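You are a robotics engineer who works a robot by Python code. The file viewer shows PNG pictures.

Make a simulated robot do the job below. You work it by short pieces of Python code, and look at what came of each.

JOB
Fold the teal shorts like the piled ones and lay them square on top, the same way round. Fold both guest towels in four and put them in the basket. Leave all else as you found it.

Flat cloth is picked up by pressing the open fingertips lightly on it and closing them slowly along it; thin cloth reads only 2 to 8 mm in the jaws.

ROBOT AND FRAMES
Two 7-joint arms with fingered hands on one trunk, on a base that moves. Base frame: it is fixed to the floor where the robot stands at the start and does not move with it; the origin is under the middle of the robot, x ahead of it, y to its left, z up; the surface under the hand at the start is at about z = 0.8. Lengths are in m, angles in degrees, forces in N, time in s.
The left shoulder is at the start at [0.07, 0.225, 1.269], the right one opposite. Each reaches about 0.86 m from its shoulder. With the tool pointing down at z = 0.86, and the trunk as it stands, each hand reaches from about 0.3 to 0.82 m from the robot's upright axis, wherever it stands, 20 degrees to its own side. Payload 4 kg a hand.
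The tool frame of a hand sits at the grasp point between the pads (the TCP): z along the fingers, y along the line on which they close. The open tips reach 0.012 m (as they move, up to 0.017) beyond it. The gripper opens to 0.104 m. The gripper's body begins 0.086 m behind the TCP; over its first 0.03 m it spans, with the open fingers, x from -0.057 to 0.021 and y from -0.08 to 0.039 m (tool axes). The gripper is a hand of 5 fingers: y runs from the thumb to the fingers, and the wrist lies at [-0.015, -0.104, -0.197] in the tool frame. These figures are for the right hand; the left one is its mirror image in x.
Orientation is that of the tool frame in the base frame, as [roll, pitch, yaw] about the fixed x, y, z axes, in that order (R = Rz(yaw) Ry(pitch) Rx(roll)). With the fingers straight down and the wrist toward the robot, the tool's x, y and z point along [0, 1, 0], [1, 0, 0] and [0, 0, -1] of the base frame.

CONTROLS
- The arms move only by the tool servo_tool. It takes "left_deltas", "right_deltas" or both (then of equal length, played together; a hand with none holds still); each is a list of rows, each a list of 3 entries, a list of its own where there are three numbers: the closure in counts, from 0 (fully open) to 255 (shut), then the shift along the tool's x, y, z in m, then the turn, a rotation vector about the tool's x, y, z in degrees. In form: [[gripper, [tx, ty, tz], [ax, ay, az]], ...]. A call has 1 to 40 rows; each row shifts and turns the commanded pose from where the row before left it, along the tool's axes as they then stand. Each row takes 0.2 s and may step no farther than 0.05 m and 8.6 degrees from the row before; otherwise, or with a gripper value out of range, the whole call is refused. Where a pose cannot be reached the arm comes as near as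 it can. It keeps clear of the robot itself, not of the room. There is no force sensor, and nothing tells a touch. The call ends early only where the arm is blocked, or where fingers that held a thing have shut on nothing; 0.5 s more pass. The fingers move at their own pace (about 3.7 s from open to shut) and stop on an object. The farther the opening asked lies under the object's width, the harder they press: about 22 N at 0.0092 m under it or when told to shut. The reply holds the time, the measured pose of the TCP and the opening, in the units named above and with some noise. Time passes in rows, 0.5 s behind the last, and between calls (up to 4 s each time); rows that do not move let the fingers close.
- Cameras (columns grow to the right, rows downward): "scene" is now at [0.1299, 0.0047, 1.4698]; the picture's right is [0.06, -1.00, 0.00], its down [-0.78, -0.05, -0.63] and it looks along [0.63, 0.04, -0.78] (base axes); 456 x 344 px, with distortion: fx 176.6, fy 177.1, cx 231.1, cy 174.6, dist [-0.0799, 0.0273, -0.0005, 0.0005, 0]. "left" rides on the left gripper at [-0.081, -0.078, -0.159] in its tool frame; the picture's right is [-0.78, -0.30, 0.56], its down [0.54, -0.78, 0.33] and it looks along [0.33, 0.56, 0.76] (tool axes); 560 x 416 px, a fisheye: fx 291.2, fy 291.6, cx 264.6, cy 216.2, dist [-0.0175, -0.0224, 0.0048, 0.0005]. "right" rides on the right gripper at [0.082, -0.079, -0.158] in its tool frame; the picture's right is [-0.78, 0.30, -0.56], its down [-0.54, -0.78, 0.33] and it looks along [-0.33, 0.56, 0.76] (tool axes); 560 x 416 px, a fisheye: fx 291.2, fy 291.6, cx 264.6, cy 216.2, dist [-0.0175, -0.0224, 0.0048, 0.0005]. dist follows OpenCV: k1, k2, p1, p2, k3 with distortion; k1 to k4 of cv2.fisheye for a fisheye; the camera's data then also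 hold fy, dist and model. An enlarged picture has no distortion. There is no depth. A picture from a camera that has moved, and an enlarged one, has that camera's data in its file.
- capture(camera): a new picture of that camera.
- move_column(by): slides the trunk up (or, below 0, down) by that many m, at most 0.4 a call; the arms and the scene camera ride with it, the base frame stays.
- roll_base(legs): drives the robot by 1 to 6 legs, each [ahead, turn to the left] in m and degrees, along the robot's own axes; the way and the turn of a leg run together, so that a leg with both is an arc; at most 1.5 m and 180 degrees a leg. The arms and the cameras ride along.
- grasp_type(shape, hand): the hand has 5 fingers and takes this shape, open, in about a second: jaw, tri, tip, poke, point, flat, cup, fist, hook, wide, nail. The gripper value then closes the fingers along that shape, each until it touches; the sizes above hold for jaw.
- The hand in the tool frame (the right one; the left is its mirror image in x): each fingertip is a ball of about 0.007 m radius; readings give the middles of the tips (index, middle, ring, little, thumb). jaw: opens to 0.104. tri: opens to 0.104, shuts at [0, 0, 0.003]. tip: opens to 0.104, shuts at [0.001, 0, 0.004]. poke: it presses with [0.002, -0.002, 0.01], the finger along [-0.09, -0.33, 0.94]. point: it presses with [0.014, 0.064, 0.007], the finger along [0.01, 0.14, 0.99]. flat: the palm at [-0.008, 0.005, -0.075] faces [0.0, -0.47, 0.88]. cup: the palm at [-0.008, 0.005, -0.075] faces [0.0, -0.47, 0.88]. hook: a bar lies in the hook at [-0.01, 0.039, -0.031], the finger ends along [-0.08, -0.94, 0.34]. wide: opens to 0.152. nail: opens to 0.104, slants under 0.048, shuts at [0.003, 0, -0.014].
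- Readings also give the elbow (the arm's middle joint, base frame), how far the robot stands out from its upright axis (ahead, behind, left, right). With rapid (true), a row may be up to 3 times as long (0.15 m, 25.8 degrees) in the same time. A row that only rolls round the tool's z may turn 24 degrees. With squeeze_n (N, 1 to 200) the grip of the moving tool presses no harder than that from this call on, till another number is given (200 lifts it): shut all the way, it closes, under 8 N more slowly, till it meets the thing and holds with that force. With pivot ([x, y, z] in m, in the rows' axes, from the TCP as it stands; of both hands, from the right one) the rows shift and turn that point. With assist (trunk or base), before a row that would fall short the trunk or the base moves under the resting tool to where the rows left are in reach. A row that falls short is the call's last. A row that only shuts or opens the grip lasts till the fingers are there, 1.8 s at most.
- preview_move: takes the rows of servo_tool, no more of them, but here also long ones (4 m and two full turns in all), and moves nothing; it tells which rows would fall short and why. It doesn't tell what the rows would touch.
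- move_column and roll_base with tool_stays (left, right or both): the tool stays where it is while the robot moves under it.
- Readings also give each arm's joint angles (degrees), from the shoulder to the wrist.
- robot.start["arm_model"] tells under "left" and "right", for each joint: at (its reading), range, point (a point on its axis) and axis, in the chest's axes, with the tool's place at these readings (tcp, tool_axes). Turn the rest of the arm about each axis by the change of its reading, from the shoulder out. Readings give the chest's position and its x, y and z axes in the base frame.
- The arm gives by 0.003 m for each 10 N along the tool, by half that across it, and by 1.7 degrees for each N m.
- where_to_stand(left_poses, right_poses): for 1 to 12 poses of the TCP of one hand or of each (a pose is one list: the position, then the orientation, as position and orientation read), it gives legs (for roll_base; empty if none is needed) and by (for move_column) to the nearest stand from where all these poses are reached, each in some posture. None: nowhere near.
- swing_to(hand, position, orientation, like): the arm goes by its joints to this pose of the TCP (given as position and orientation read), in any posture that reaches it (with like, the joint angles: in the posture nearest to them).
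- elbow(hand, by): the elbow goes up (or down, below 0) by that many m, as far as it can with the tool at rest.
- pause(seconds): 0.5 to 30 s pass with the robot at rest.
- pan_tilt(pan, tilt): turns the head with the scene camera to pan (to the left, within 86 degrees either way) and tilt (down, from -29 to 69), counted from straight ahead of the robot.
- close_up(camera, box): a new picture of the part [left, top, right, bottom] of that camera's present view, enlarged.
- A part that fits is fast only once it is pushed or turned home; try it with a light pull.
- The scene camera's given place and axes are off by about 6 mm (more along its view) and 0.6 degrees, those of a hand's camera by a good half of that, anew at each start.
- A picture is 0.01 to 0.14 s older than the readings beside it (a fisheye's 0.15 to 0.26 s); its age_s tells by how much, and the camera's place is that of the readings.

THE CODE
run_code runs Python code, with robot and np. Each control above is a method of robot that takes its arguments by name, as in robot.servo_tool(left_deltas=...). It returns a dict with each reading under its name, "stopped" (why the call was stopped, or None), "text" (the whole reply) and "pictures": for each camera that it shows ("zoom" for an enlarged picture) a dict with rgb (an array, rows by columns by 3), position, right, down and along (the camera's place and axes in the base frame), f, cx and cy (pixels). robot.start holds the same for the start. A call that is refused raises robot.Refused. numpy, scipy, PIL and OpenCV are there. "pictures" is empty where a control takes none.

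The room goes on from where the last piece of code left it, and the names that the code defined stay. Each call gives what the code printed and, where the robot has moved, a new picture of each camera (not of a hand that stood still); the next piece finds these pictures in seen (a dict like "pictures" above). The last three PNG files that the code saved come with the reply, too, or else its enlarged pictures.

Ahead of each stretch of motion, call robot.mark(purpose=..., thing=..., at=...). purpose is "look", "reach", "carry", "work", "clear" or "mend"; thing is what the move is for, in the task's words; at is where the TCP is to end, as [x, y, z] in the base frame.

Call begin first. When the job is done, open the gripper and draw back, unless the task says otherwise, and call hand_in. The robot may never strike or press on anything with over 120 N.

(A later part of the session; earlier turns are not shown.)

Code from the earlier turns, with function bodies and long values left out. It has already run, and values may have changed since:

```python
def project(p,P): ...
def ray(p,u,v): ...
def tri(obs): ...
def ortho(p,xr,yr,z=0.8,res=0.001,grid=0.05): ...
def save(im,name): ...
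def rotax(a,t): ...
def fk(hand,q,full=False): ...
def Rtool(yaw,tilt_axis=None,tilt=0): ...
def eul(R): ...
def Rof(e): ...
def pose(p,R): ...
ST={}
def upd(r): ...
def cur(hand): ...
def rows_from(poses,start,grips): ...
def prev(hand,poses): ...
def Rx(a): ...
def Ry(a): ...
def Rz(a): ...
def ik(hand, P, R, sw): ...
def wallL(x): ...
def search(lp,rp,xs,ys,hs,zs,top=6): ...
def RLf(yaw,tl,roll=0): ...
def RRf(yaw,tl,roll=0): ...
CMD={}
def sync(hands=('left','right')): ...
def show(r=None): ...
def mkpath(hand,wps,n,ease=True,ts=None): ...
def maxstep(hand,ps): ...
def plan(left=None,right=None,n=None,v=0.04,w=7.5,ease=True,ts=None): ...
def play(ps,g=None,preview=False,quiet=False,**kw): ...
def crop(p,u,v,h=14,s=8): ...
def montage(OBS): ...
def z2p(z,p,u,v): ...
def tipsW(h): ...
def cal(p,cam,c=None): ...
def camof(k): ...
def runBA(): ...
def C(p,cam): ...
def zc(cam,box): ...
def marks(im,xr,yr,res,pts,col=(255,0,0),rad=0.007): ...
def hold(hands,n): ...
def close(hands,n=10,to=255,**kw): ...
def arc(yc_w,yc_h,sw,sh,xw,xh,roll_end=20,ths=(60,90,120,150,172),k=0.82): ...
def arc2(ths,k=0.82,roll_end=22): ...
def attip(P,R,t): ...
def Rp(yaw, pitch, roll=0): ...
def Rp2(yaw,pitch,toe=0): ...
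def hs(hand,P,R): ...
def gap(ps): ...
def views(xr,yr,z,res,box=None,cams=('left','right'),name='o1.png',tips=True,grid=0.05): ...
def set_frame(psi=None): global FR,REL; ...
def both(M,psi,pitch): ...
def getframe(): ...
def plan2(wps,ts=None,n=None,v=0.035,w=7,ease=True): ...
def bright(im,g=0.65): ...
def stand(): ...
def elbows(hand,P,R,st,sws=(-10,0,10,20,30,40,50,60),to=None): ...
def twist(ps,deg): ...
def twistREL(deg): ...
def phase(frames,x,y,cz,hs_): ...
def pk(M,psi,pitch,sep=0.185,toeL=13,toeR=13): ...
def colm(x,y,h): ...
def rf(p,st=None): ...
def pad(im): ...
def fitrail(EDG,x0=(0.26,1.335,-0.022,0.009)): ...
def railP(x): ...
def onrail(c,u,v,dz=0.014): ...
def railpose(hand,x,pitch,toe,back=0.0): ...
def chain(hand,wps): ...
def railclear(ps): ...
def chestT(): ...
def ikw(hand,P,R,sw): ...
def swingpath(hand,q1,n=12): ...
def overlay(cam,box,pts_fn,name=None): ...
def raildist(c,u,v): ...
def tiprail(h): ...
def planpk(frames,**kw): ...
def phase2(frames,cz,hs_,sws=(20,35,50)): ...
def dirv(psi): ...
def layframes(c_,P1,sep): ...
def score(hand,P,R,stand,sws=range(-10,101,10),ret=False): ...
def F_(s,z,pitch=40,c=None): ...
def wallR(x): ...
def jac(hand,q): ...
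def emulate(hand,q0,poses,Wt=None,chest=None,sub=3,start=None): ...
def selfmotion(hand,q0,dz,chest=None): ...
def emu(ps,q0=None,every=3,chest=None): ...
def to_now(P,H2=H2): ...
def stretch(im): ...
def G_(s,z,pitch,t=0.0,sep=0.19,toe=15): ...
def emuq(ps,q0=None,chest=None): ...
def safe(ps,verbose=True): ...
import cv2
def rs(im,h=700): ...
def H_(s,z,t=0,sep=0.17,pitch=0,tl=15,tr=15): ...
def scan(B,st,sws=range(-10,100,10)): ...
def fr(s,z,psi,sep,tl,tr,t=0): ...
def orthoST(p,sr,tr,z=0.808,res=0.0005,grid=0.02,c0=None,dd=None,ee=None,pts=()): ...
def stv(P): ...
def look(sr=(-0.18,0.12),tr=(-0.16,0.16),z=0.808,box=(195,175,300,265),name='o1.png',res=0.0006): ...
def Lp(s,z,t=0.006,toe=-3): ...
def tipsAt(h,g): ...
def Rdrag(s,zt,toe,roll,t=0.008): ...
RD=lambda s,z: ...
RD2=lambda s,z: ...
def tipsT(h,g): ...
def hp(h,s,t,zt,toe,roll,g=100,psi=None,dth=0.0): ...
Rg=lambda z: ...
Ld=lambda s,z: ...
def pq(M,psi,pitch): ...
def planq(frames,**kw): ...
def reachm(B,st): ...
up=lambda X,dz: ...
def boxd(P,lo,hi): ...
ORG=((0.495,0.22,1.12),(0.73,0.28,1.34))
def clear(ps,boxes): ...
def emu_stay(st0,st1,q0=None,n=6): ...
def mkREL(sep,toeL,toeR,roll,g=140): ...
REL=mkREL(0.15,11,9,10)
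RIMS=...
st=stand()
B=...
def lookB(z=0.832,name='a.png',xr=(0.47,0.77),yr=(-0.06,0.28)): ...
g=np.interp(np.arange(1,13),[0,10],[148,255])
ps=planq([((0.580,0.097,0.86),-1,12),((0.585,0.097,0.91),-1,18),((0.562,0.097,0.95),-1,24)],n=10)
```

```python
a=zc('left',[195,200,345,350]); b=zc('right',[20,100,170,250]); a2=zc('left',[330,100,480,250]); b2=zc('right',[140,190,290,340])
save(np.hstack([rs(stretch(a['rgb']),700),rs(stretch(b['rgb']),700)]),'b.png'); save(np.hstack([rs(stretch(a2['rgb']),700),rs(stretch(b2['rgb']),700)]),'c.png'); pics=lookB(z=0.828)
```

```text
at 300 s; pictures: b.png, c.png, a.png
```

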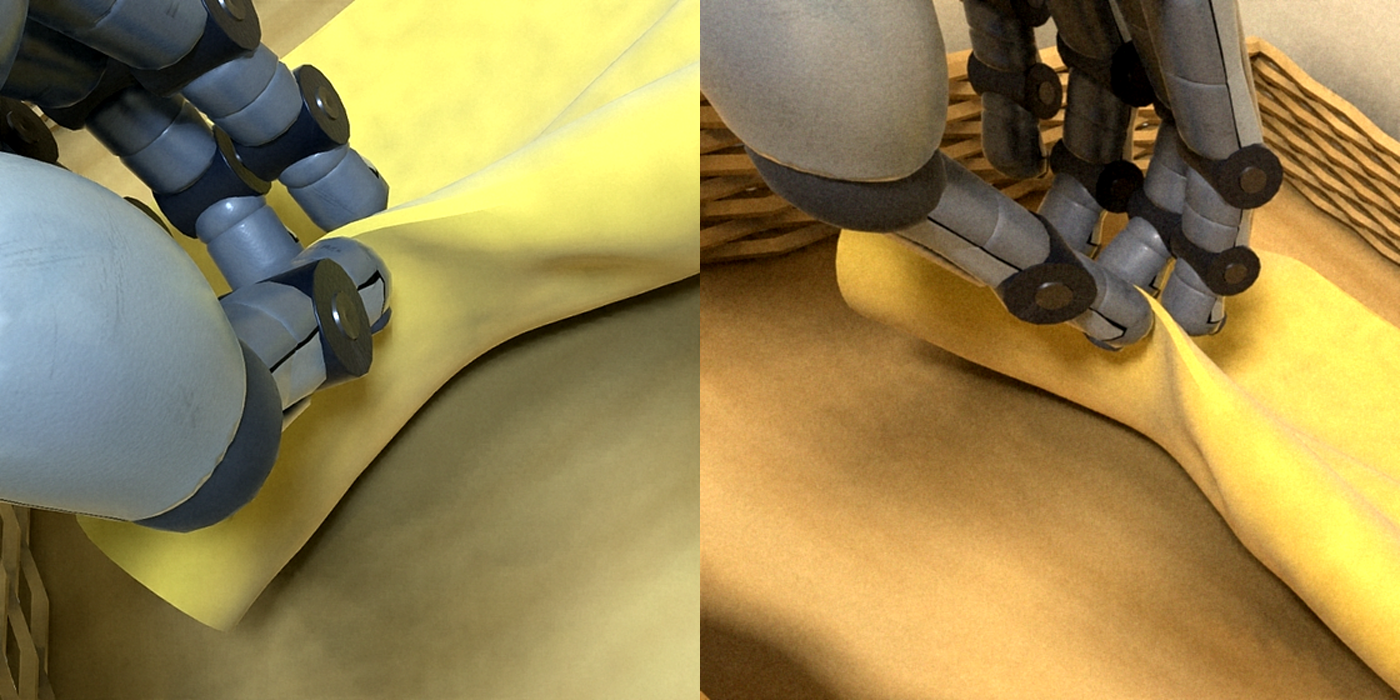

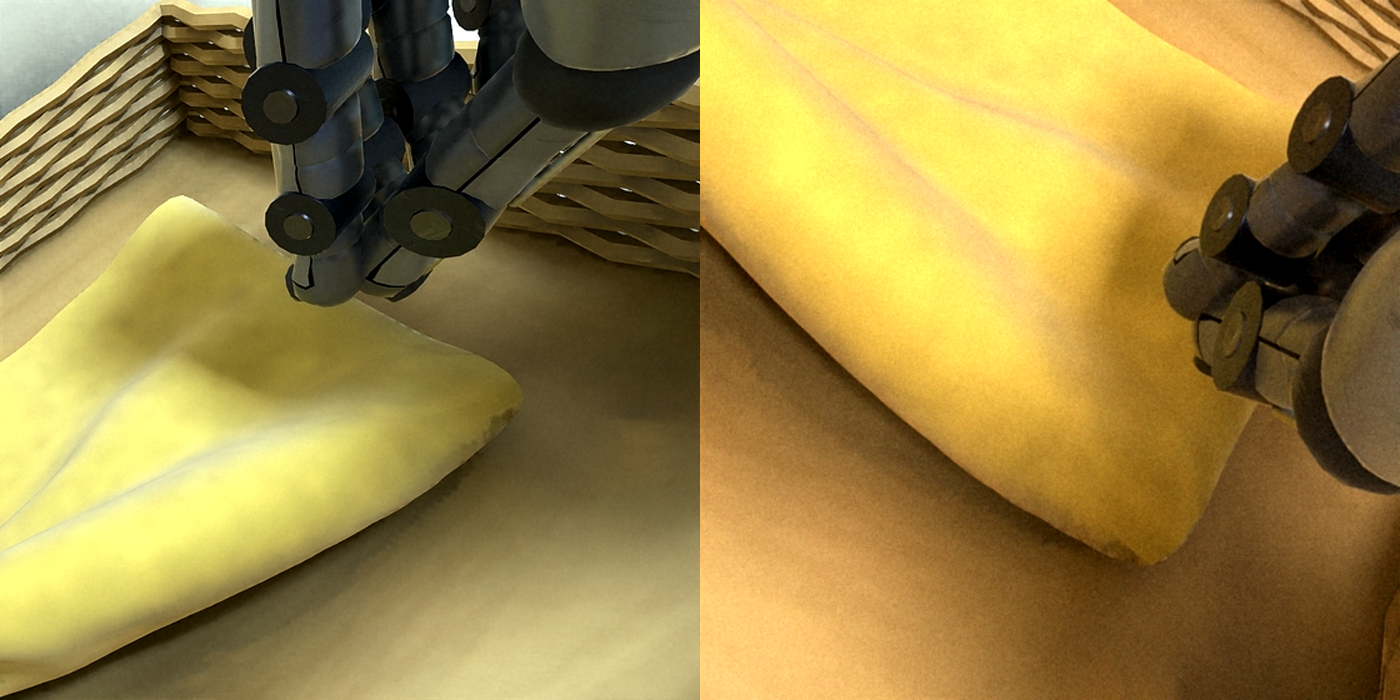

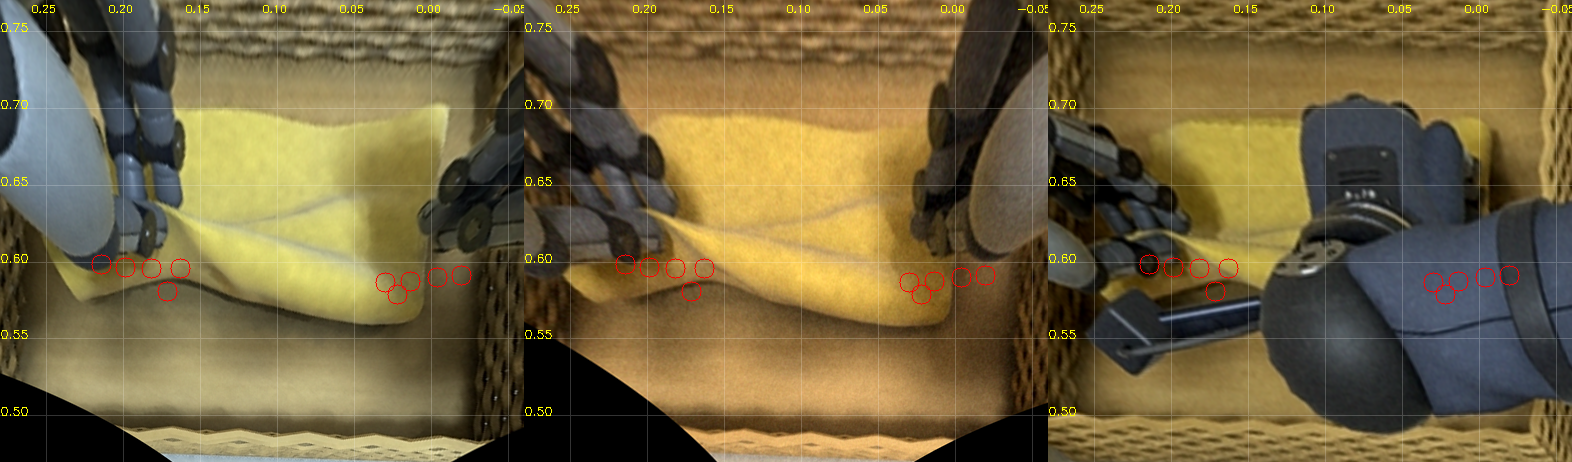

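```python
Lc=CMD['left']; Rc=CMD['right']
ps=plan(left=[(Lc[0]+[0.0,0,0.027],Lc[1])],right=[(Rc[0]+[0.0,0.0,0.012],Rc[1])],n=8)
play(ps,g={'right':np.linspace(255,145,9)[1:]})
a=zc('left',[195,100,480,385]); b=zc('right',[10,100,290,380]); s_=zc('scene',[125,150,205,210])
save(np.hstack([rs(stretch(a['rgb']),750),rs(stretch(b['rgb']),750)]),'b.png'); save(rs(stretch(s_['rgb']),800),'c.png'); pics=lookB(z=0.828)
```

```text
left [0.5832 0.1716 0.9009] [163.9, 7.0, 75.9] w 0.0087 g 255 err mm [ 0.4 -1.1  0.4] q [46.0, 45.9, -52.7, 71.2, 95.7, -37.5, -34.8] elb [0.138, 0.195, 1.104]
right [0.5811 0.0225 0.8852] [164.1, -7.6, 99.8] w 0.0401 g 145 err mm [0.1 0.2 0. ] q [54.8, -5.5, -84.2, 69.7, 0.5, -81.1, 97.9] elb [0.458, -0.348, 1.076]
base [0.0784, -0.3213, 22.7] chest [0.0796, -0.3175, 1.263] t 302.7
at 303 s; pictures: scene, right, left, b.png, c.png, a.png
```

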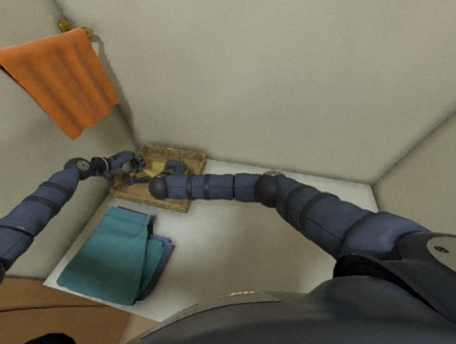

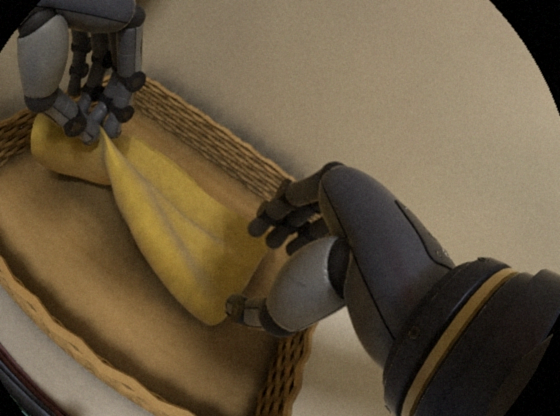

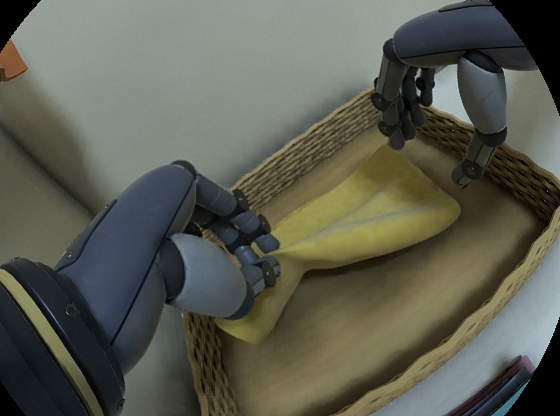

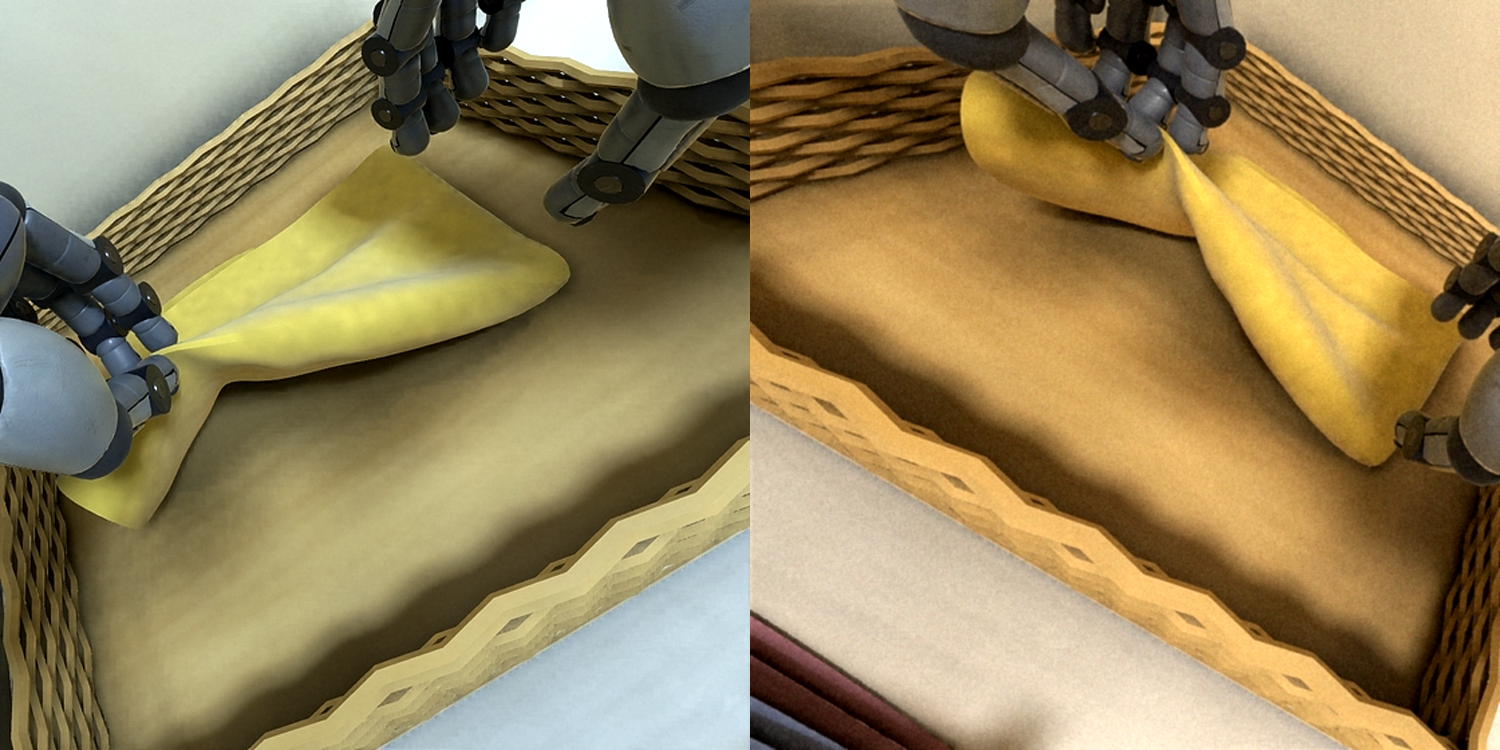

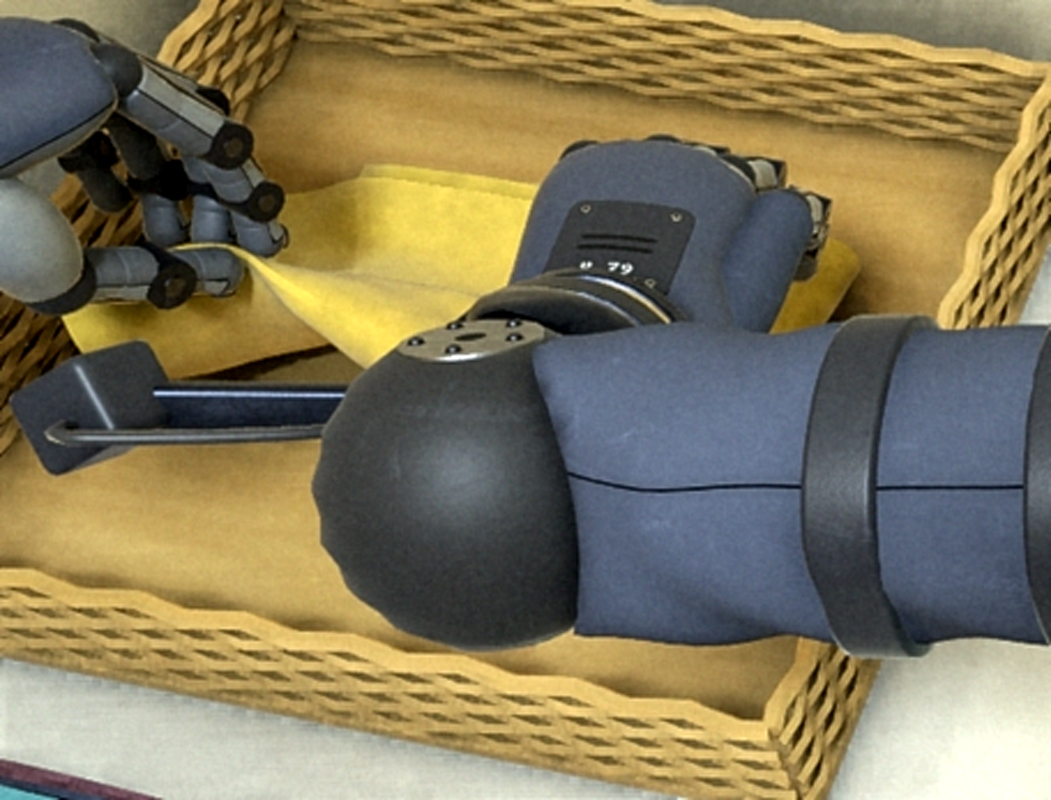

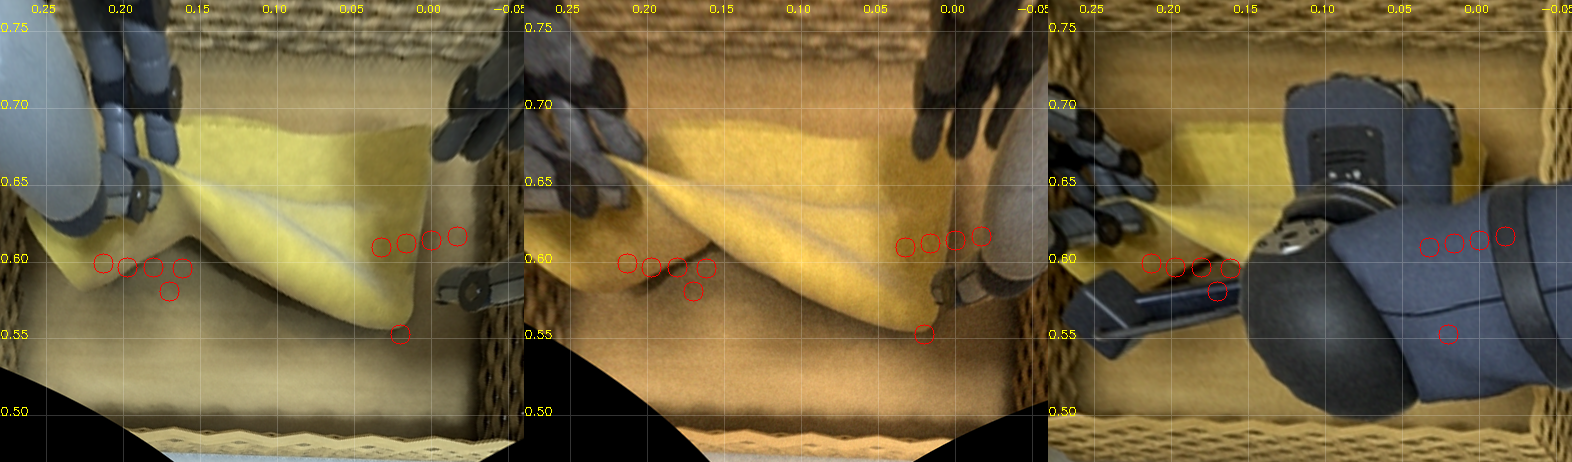

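```python
def HP(h,P,psi,pitch,toe=0,roll=0):
    sg=1 if h=='right' else -1
    return (np.array(P,float),Rz(np.radians(psi))@Ry(np.radians(-pitch))@Rtool(90+sg*toe)@Ry(np.radians(sg*roll)))
wl=[HP('left',(0.60,0.13,1.02),0,32,12,8),HP('left',(0.615,0.05,1.17),0,55,12,5),HP('left',(0.61,-0.07,1.245),-3,68,10,0),HP('left',(0.585,-0.20,1.235),-8,70,8,0)]
wr=[HP('right',(0.59,-0.09,0.95),3,25,9,8),HP('right',(0.585,-0.24,0.97),10,35,9,5),HP('right',(0.58,-0.36,0.96),22,45,8,0),HP('right',(0.57,-0.42,0.95),30,50,5,0)]
ps=plan(left=wl,right=wr,ts=[0.27,0.55,0.78,1],v=0.035)
print(len(ps['left']),gap(ps).min(),clear(ps,[ORG])['left'].min(),{h:v.min() for h,v in clear(ps,RIMS).items()})
print(safe(ps)); emu(ps)
```

```text
24 0.028 0.001 {'left': np.float64(0.063), 'right': np.float64(0.047)}
left elbow clearance to centre 0.142 end [ 0.204 -0.023  0.973] [ 26.   2. -40. 127.  -9. -41.  16.]
right elbow clearance to centre 0.057 end [ 0.399 -0.778  1.209] [  47.   81. -112.  128.  -74.  -66.  129.]
False
left end q [ 26.   2. -40. 127.  -8. -41.  15.] elbow end [ 0.204 -0.024  0.973] y range -0.024 0.215 zmin 0.973 limit margin 17.0
right end q [  47.   81. -112.  128.  -74.  -66.  129.] elbow end [ 0.399 -0.778  1.209] y range -0.778 -0.356 zmin 1.077 limit margin 10.0
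at 303 s; pictures: scene
```

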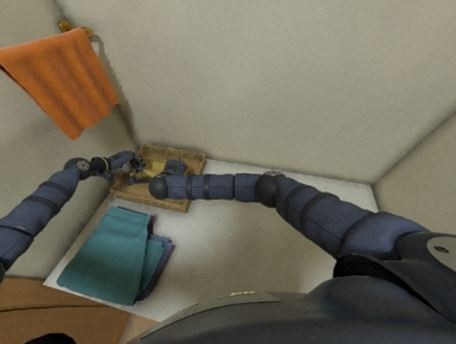

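```python
wl=[HP('left',(0.59,0.11,1.01),0,32,12,8),HP('left',(0.605,0.02,1.15),0,55,10,3),HP('left',(0.605,-0.07,1.24),-3,66,8,0),HP('left',(0.59,-0.17,1.24),-6,68,8,0)]
wr=[HP('right',(0.595,-0.10,0.945),3,22,9,8),HP('right',(0.605,-0.22,0.95),10,28,9,5),HP('right',(0.61,-0.29,0.93),18,33,8,0),HP('right',(0.61,-0.32,0.92),22,35,5,0)]
ps=plan(left=wl,right=wr,ts=[0.27,0.55,0.78,1],v=0.033)
print(len(ps['left']),gap(ps).min(),clear(ps,[ORG])['left'].min(),{h:v.min() for h,v in clear(ps,RIMS).items()})
if safe(ps):
    robot.mark(purpose='mend',thing='yellow guest towel: lift it out to fold it evenly',at=wl[-1][0].round(3).tolist())
    play(ps,g={'right':np.interp(np.arange(len(ps['left'])),[0,6,14],[145,145,110])})
    s_=zc('scene',[150,40,330,260]); save(rs(stretch(s_['rgb']),900),'c.png')
```

```text
25 0.028 0.02 {'left': np.float64(0.061), 'right': np.float64(0.044)}
left elbow clearance to centre 0.144 end [0.213 0.009 0.986] [ 30.   6. -38. 127.  -6. -44.  19.]
right elbow clearance to centre 0.137 end [ 0.463 -0.701  1.144] [ 50.  60. -98. 126. -32. -68. 102.]
left [ 0.5897 -0.1711  1.2415] [112.3, -7.6, 81.2] w 0.0047 g 255 err mm [-0.3 -1.1  1.5] q [35.1, 11.6, -43.2, 127.4, -10.5, -46.3, 29.5] elb [0.221, 0.043, 1.005]
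right [ 0.6095 -0.3207  0.9197] [145.3, 2.7, 116.2] w 0.0591 g 110 err mm [-0.5 -0.7 -0.3] q [51.9, 60.3, -100.8, 126.2, -31.6, -68.9, 103.6] elb [0.467, -0.7, 1.149]
base [0.0784, -0.3213, 22.7] chest [0.0798, -0.3181, 1.2631] t 308.2
at 308 s; pictures: scene, right, left, c.png
```

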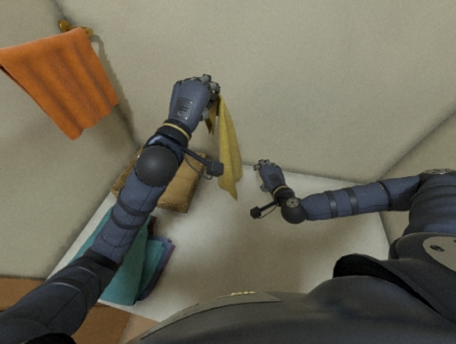

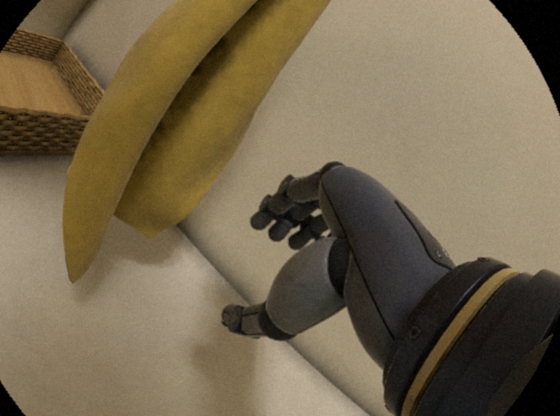

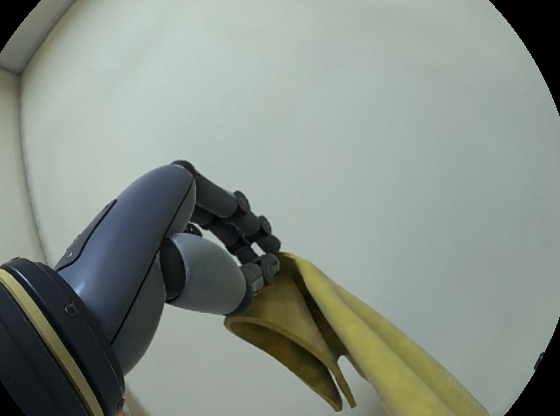

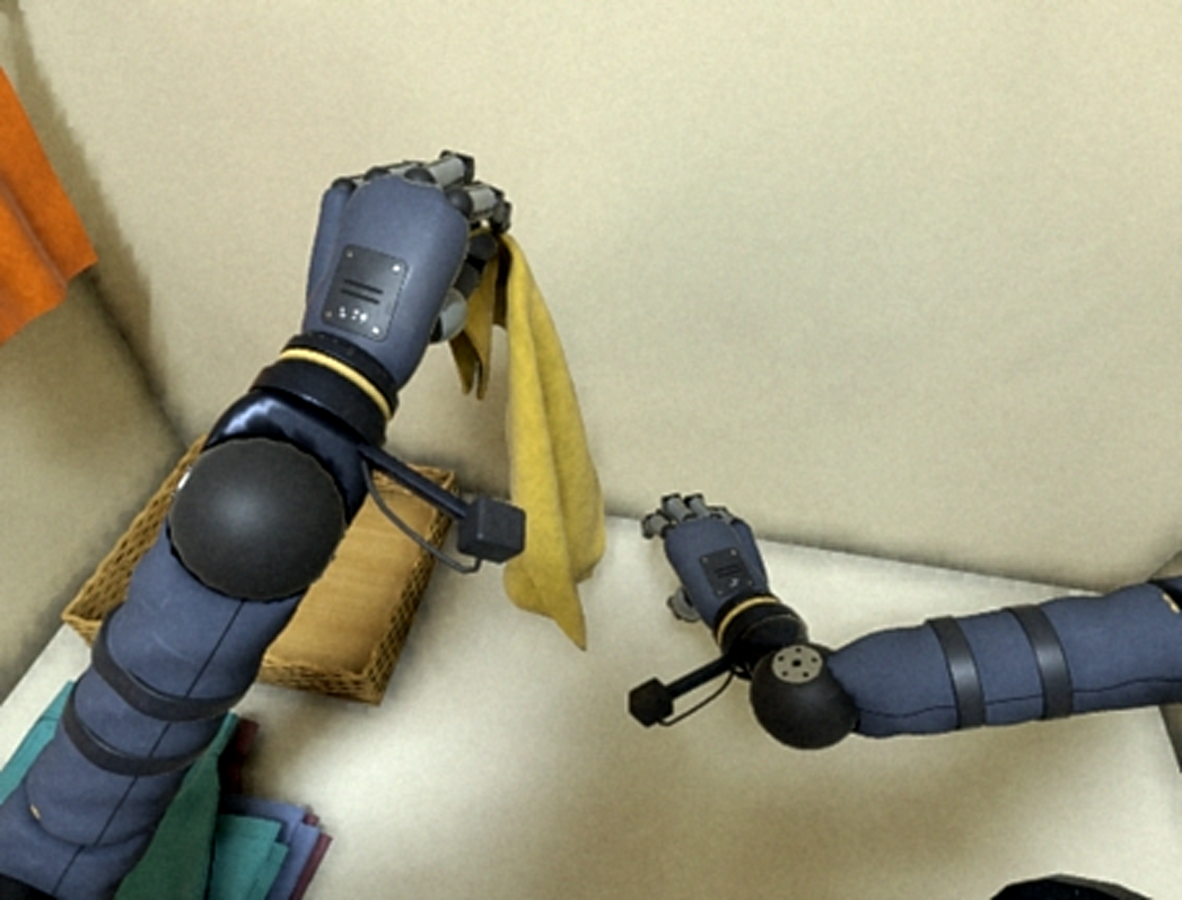

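```python
zr=C(zc('right',[40,120,220,300]),'right'); zs=C(zc('scene',[210,155,270,200]),'scene')
print(zr['rgb'].shape,zs['rgb'].shape)
save(cv2.resize(stretch(zr['rgb']),None,fx=1.5,fy=1.5,interpolation=cv2.INTER_CUBIC),'a.png'); save(cv2.resize(stretch(zs['rgb']),None,fx=2,fy=2,interpolation=cv2.INTER_CUBIC),'b.png')
```

```text
(560, 560, 3) (347, 456, 3)
at 313 s; pictures: a.png, b.png
```

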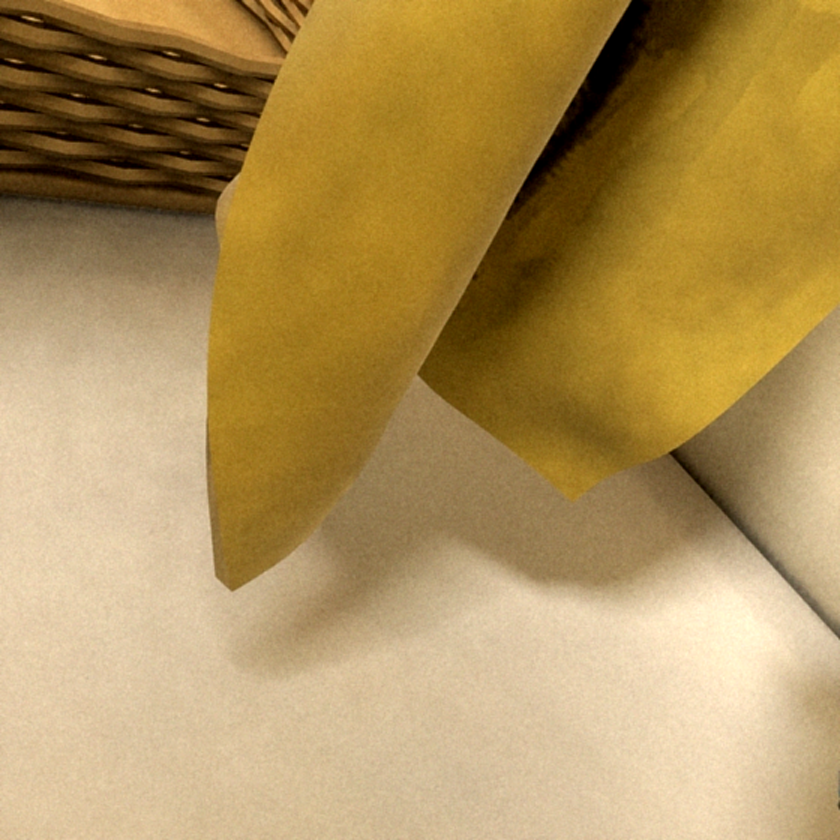

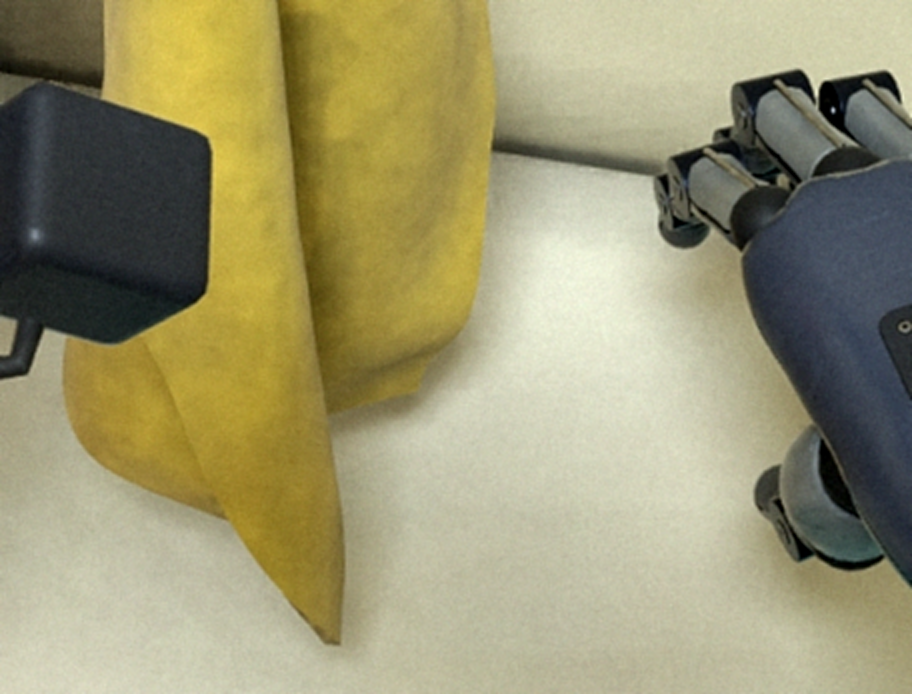

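```python
def T2(a,b): 
    X,r=tri([(zr,a[0]/1.5,a[1]/1.5),(zs,b[0]/2,b[1]/2)]); return X.round(4),r
print('near tip',T2((232,590),(339,644)),T2((216,575),(325,643)))
print('far corner',T2((574,499),(416,393)))
print(zr['position'],zs['position'])
# epipolar lines of scene points in the right picture
im=cv2.resize(stretch(zr['rgb']),None,fx=1.5,fy=1.5,interpolation=cv2.INTER_CUBIC)
for i,(u,v) in enumerate([(295,608),(230,520),(190,430),(150,345),(342,520),(328,412),(65,400),(470,320),(130,487)]):
    dv=ray(zs,u/2,v/2); o=np.array(zs['position']); L=np.array([o+t*dv for t in np.linspace(0.55,0.8,26)]); uv=project(zr,L)*1.5
    for j,(x,y) in enumerate(uv):
        cv2.circle(im,(int(x),int(y)),2 if j%5 else 4,(255,0,0),-1)
    cv2.putText(im,str(i),(int(uv[10][0]),int(uv[10][1])-8),0,0.7,(0,0,255),2); print(i,L[10].round(3),L[15].round(3))
save(im,'a.png')
```

```text
near tip (array([ 0.5493, -0.228 ,  0.851 ]), array([0.0007, 0.0007])) (array([ 0.5488, -0.2244,  0.8512]), array([0.0007, 0.0007]))
far corner (array([ 0.6261, -0.2358,  0.8598]), array([0.0003, 0.0003]))
[ 0.43088048 -0.31579807  1.00452864] [ 0.19457135 -0.28867162  1.46121488]
0 [ 0.525 -0.221  0.906] [ 0.55  -0.216  0.863]
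1 [ 0.54  -0.202  0.917] [ 0.566 -0.196  0.876]
2 [ 0.556 -0.189  0.93 ] [ 0.583 -0.182  0.889]
3 [ 0.57  -0.177  0.943] [ 0.599 -0.168  0.903]
4 [ 0.545 -0.229  0.917] [ 0.572 -0.224  0.875]
5 [ 0.565 -0.222  0.932] [ 0.594 -0.217  0.891]
6 [ 0.555 -0.159  0.936] [ 0.583 -0.149  0.896]
7 [ 0.589 -0.253  0.946] [ 0.619 -0.25   0.906]
8 [ 0.541 -0.177  0.923] [ 0.568 -0.169  0.881]
at 313 s; pictures: a.png
```

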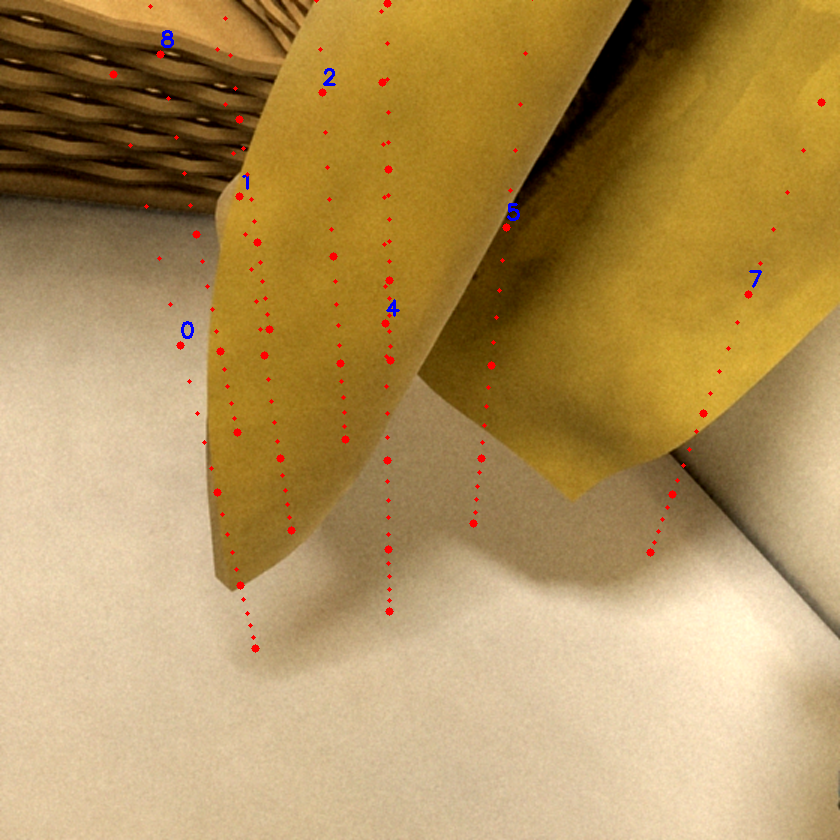

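```python
def Rzy(z,y):
    z=np.array(z,float); z/=np.linalg.norm(z); y=np.array(y,float); y-=z*(y@z); y/=np.linalg.norm(y); return np.stack([np.cross(y,z),y,z],1)
def aim(az,el): a,e=np.radians([az,el]); return np.array([np.cos(a)*np.cos(e),np.sin(a)*np.cos(e),np.sin(e)])
RG1=Rzy(aim(88,-22),aim(-2,0)); PG1=np.array([0.624,-0.224,0.879])
wp=[(PG1-0.065*RG1[:,2]+[0,0,0.0],RG1),(PG1,RG1)]
ps=plan(right=wp,n=20,ts=[0.72,1]); print(maxstep('right',ps['right']))
print(safe(ps)); emu(ps)
print([ (hs('right',P,R)[0][:,2]-hs('right',P,R)[1]).min().round(3) for P,R in ps['right']])
elbows('right',PG1,RG1,stand(),sws=(0,20,40,60,80))
print([np.round(P,3) for P,R in ps['right'][::3]])
```

```text
(np.float64(0.012149028202316068), np.float64(6.628257537152871))
right elbow clearance to centre 0.103 end [ 0.395 -0.678  1.039] [ 17.  47. -56. 101. -42. -19. 165.]
True
right end q [ 18.  47. -56. 101. -42. -19. 166.] elbow end [ 0.397 -0.678  1.04 ] y range -0.733 -0.678 zmin 1.04 limit margin 0.0
[np.float64(0.896), np.float64(0.896), np.float64(0.897), np.float64(0.897), np.float64(0.897), np.float64(0.897), np.float64(0.897), np.float64(0.897), np.float64(0.896), np.float64(0.889), np.float64(0.882), np.float64(0.875), np.float64(0.868), np.float64(0.863), np.float64(0.859), np.float64(0.855), np.float64(0.85), np.float64(0.846), np.float64(0.842), np.float64(0.84)]
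0 [ -6.   1.   4. 101.  53. -37.  21.] E [ 0.219 -0.51   0.933] 
20 [ -5.  16. -10. 101.  49. -24.  40.] E [ 0.255 -0.582  0.944] 
40 [ -1.  30. -25. 101.  24. -14.  79.] E [ 0.306 -0.638  0.973] 
60 [ 10.  42. -44. 101. -27. -15. 144.] E [ 0.366 -0.671  1.016] 
80 [  28.   50.  -71.  101.  -50.  -25. -179.] E [ 0.428 -0.678  1.067] 
[array([ 0.611, -0.32 ,  0.92 ]), array([ 0.613, -0.318,  0.919]), array([ 0.616, -0.312,  0.916]), array([ 0.619, -0.302,  0.911]), array([ 0.622, -0.287,  0.905]), array([ 0.623, -0.262,  0.894]), array([ 0.624, -0.231,  0.882])]
at 317 s; pictures: scene
```

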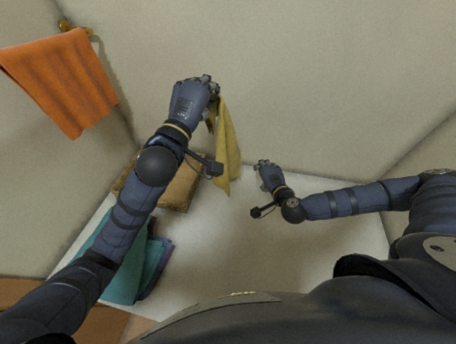

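```python
for dz in (-0.10,-0.15,-0.19):
    q,E=selfmotion('right',ST['right_joint angles'],dz); print(dz,q.round(0),E.round(3)); emu(ps,q0={'right':q})
```

```text
-0.1 [  4.  51. -44. 126. -31. -53.  75.] [ 0.355 -0.716  1.048]
right end q [  4.  37. -34. 101.  -4. -13. 114.] elbow end [ 0.337 -0.659  0.994] y range -0.732 -0.659 zmin 0.994 limit margin 18.0
-0.15 [ -9.  38. -25. 126. -25. -45.  55.] [ 0.285 -0.688  0.998]
right end q [ -0.  31. -26. 101.  21. -14.  83.] elbow end [ 0.31  -0.641  0.975] y range -0.703 -0.641 zmin 0.975 limit margin 18.0
-0.19 [-15.  20. -11. 126. -13. -39.  27.] [ 0.215 -0.625  0.958]
right end q [ -4.  20. -14. 101.  44. -21.  49.] elbow end [ 0.27  -0.602  0.951] y range -0.661 -0.602 zmin 0.951 limit margin 18.0
at 317 s; pictures: none, as the robot has not moved
```

```python
robot.mark(purpose='mend',thing='yellow guest towel: take a lower corner',at=PG1.round(3).tolist())
r=upd(robot.elbow(hand='right',by=-0.16)); print(r['stopped'],ST['right_elbow'])
ps=plan(right=[(PG1-0.055*RG1[:,2],RG1)],n=14)
if safe(ps):
    play(ps,g={'right':np.interp(np.arange(14),[0,6],[110,165])})
    zr=C(zc('right',[130,150,330,350]),'right'); zs=C(zc('scene',[210,155,270,200]),'scene')
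    im=stretch(zr['rgb']).copy(); im2=stretch(zs['rgb']).copy()
    for P,col in ((PG1,(255,0,0)),(np.array([0.6261,-0.2358,0.8598]),(0,0,255))):
        u,v=project(zr,P[None])[0]; cv2.circle(im,(int(u),int(v)),4,col,1); u,v=project(zs,P[None])[0]; cv2.circle(im2,(int(u),int(v)),3,col,1)
    save(cv2.resize(im,None,fx=1.5,fy=1.5,interpolation=cv2.INTER_CUBIC),'a.png'); save(cv2.resize(im2,None,fx=2,fy=2,interpolation=cv2.INTER_CUBIC),'b.png')
```

```text
None [0.272, -0.679, 0.989]
right elbow clearance to centre 0.143 end [ 0.304 -0.687  1.001] [ -5.  39. -21. 107.  30. -13.  80.]
left [ 0.5903 -0.1709  1.241 ] [112.4, -7.6, 81.2] w 0.0047 g 255 err mm [ 0.3 -0.9  1. ] q [35.0, 11.6, -43.2, 127.2, -10.4, -46.1, 29.5] elb [0.22, 0.042, 1.005]
right [ 0.6228 -0.2759  0.8993] [-179.5, -68.2, 87.4] w 0.038 g 165 err mm [ 0.6 -0.9 -0.3] q [-5.4, 39.1, -21.4, 106.5, 30.5, -12.5, 79.7] elb [0.304, -0.688, 1.002]
base [0.0784, -0.3213, 22.7] chest [0.08, -0.3178, 1.2634] t 322.8
at 323 s; pictures: scene, right, a.png, b.png
```

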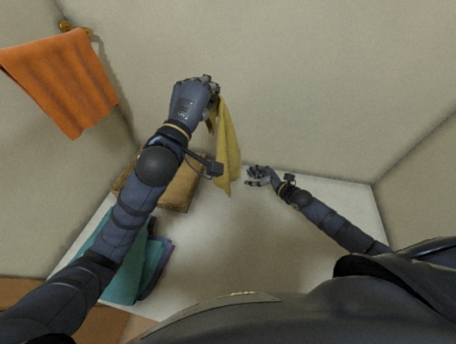

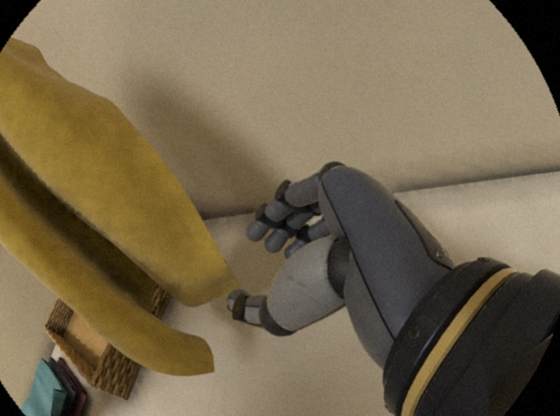

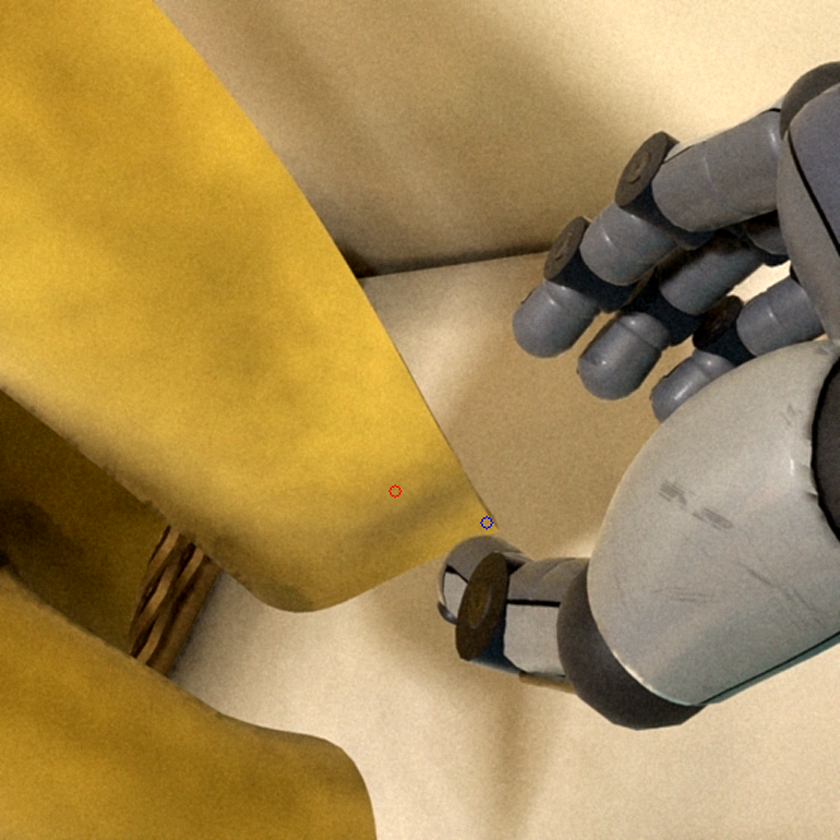

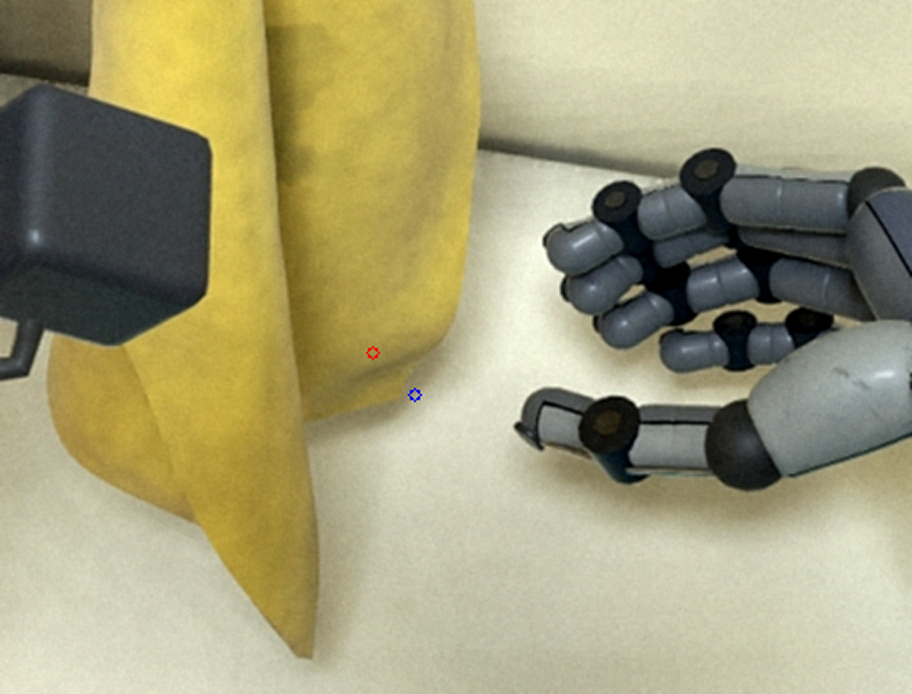

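```python
print('corner',T2((498,528),(401,399)),'hem',T2((330,606),(310,418)),T2((380,585),(320,416)))
Cn=T2((498,528),(401,399))[0]
PG1=Cn+np.array([-0.002,0.014,0.019]); print(PG1)
ps=plan(right=[(PG1,RG1)],n=6)
if safe(ps) and np.linalg.norm(PG1-[0.624,-0.22,0.879])<0.012:
    play(ps,quiet=True); close(['right'],n=8)
    zr=C(zc('right',[130,150,330,350]),'right'); zs=C(zc('scene',[210,155,270,200]),'scene')
    save(cv2.resize(stretch(zr['rgb']),None,fx=1.5,fy=1.5,interpolation=cv2.INTER_CUBIC),'a.png'); save(cv2.resize(stretch(zs['rgb']),None,fx=2,fy=2,interpolation=cv2.INTER_CUBIC),'b.png')
```

```text
corner (array([ 0.6298, -0.2312,  0.8509]), array([0.0005, 0.0005])) hem (array([ 0.601 , -0.2108,  0.874 ]), array([0.002, 0.002])) (array([ 0.6105, -0.2117,  0.8628]), array([0.0015, 0.0015]))
[ 0.6278 -0.2172  0.8699]
right elbow clearance to centre 0.149 end [ 0.308 -0.629  0.969] [  0.  28. -25.  98.  26. -13.  77.]
left [ 0.5902 -0.171   1.2411] [112.4, -7.6, 81.2] w 0.0047 g 255 err mm [ 0.2 -1.   1.1] q [35.0, 11.6, -43.2, 127.2, -10.4, -46.1, 29.5] elb [0.22, 0.042, 1.005]
right [ 0.6275 -0.2181  0.8705] [-179.5, -68.1, 87.4] w 0.0104 g 255 err mm [-0.3 -0.9  0.6] q [0.2, 28.4, -25.1, 98.4, 26.0, -13.6, 76.2] elb [0.307, -0.629, 0.969]
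base [0.0784, -0.3213, 22.7] chest [0.0798, -0.3178, 1.2634] t 328.7
at 329 s; pictures: scene, right, a.png, b.png
```

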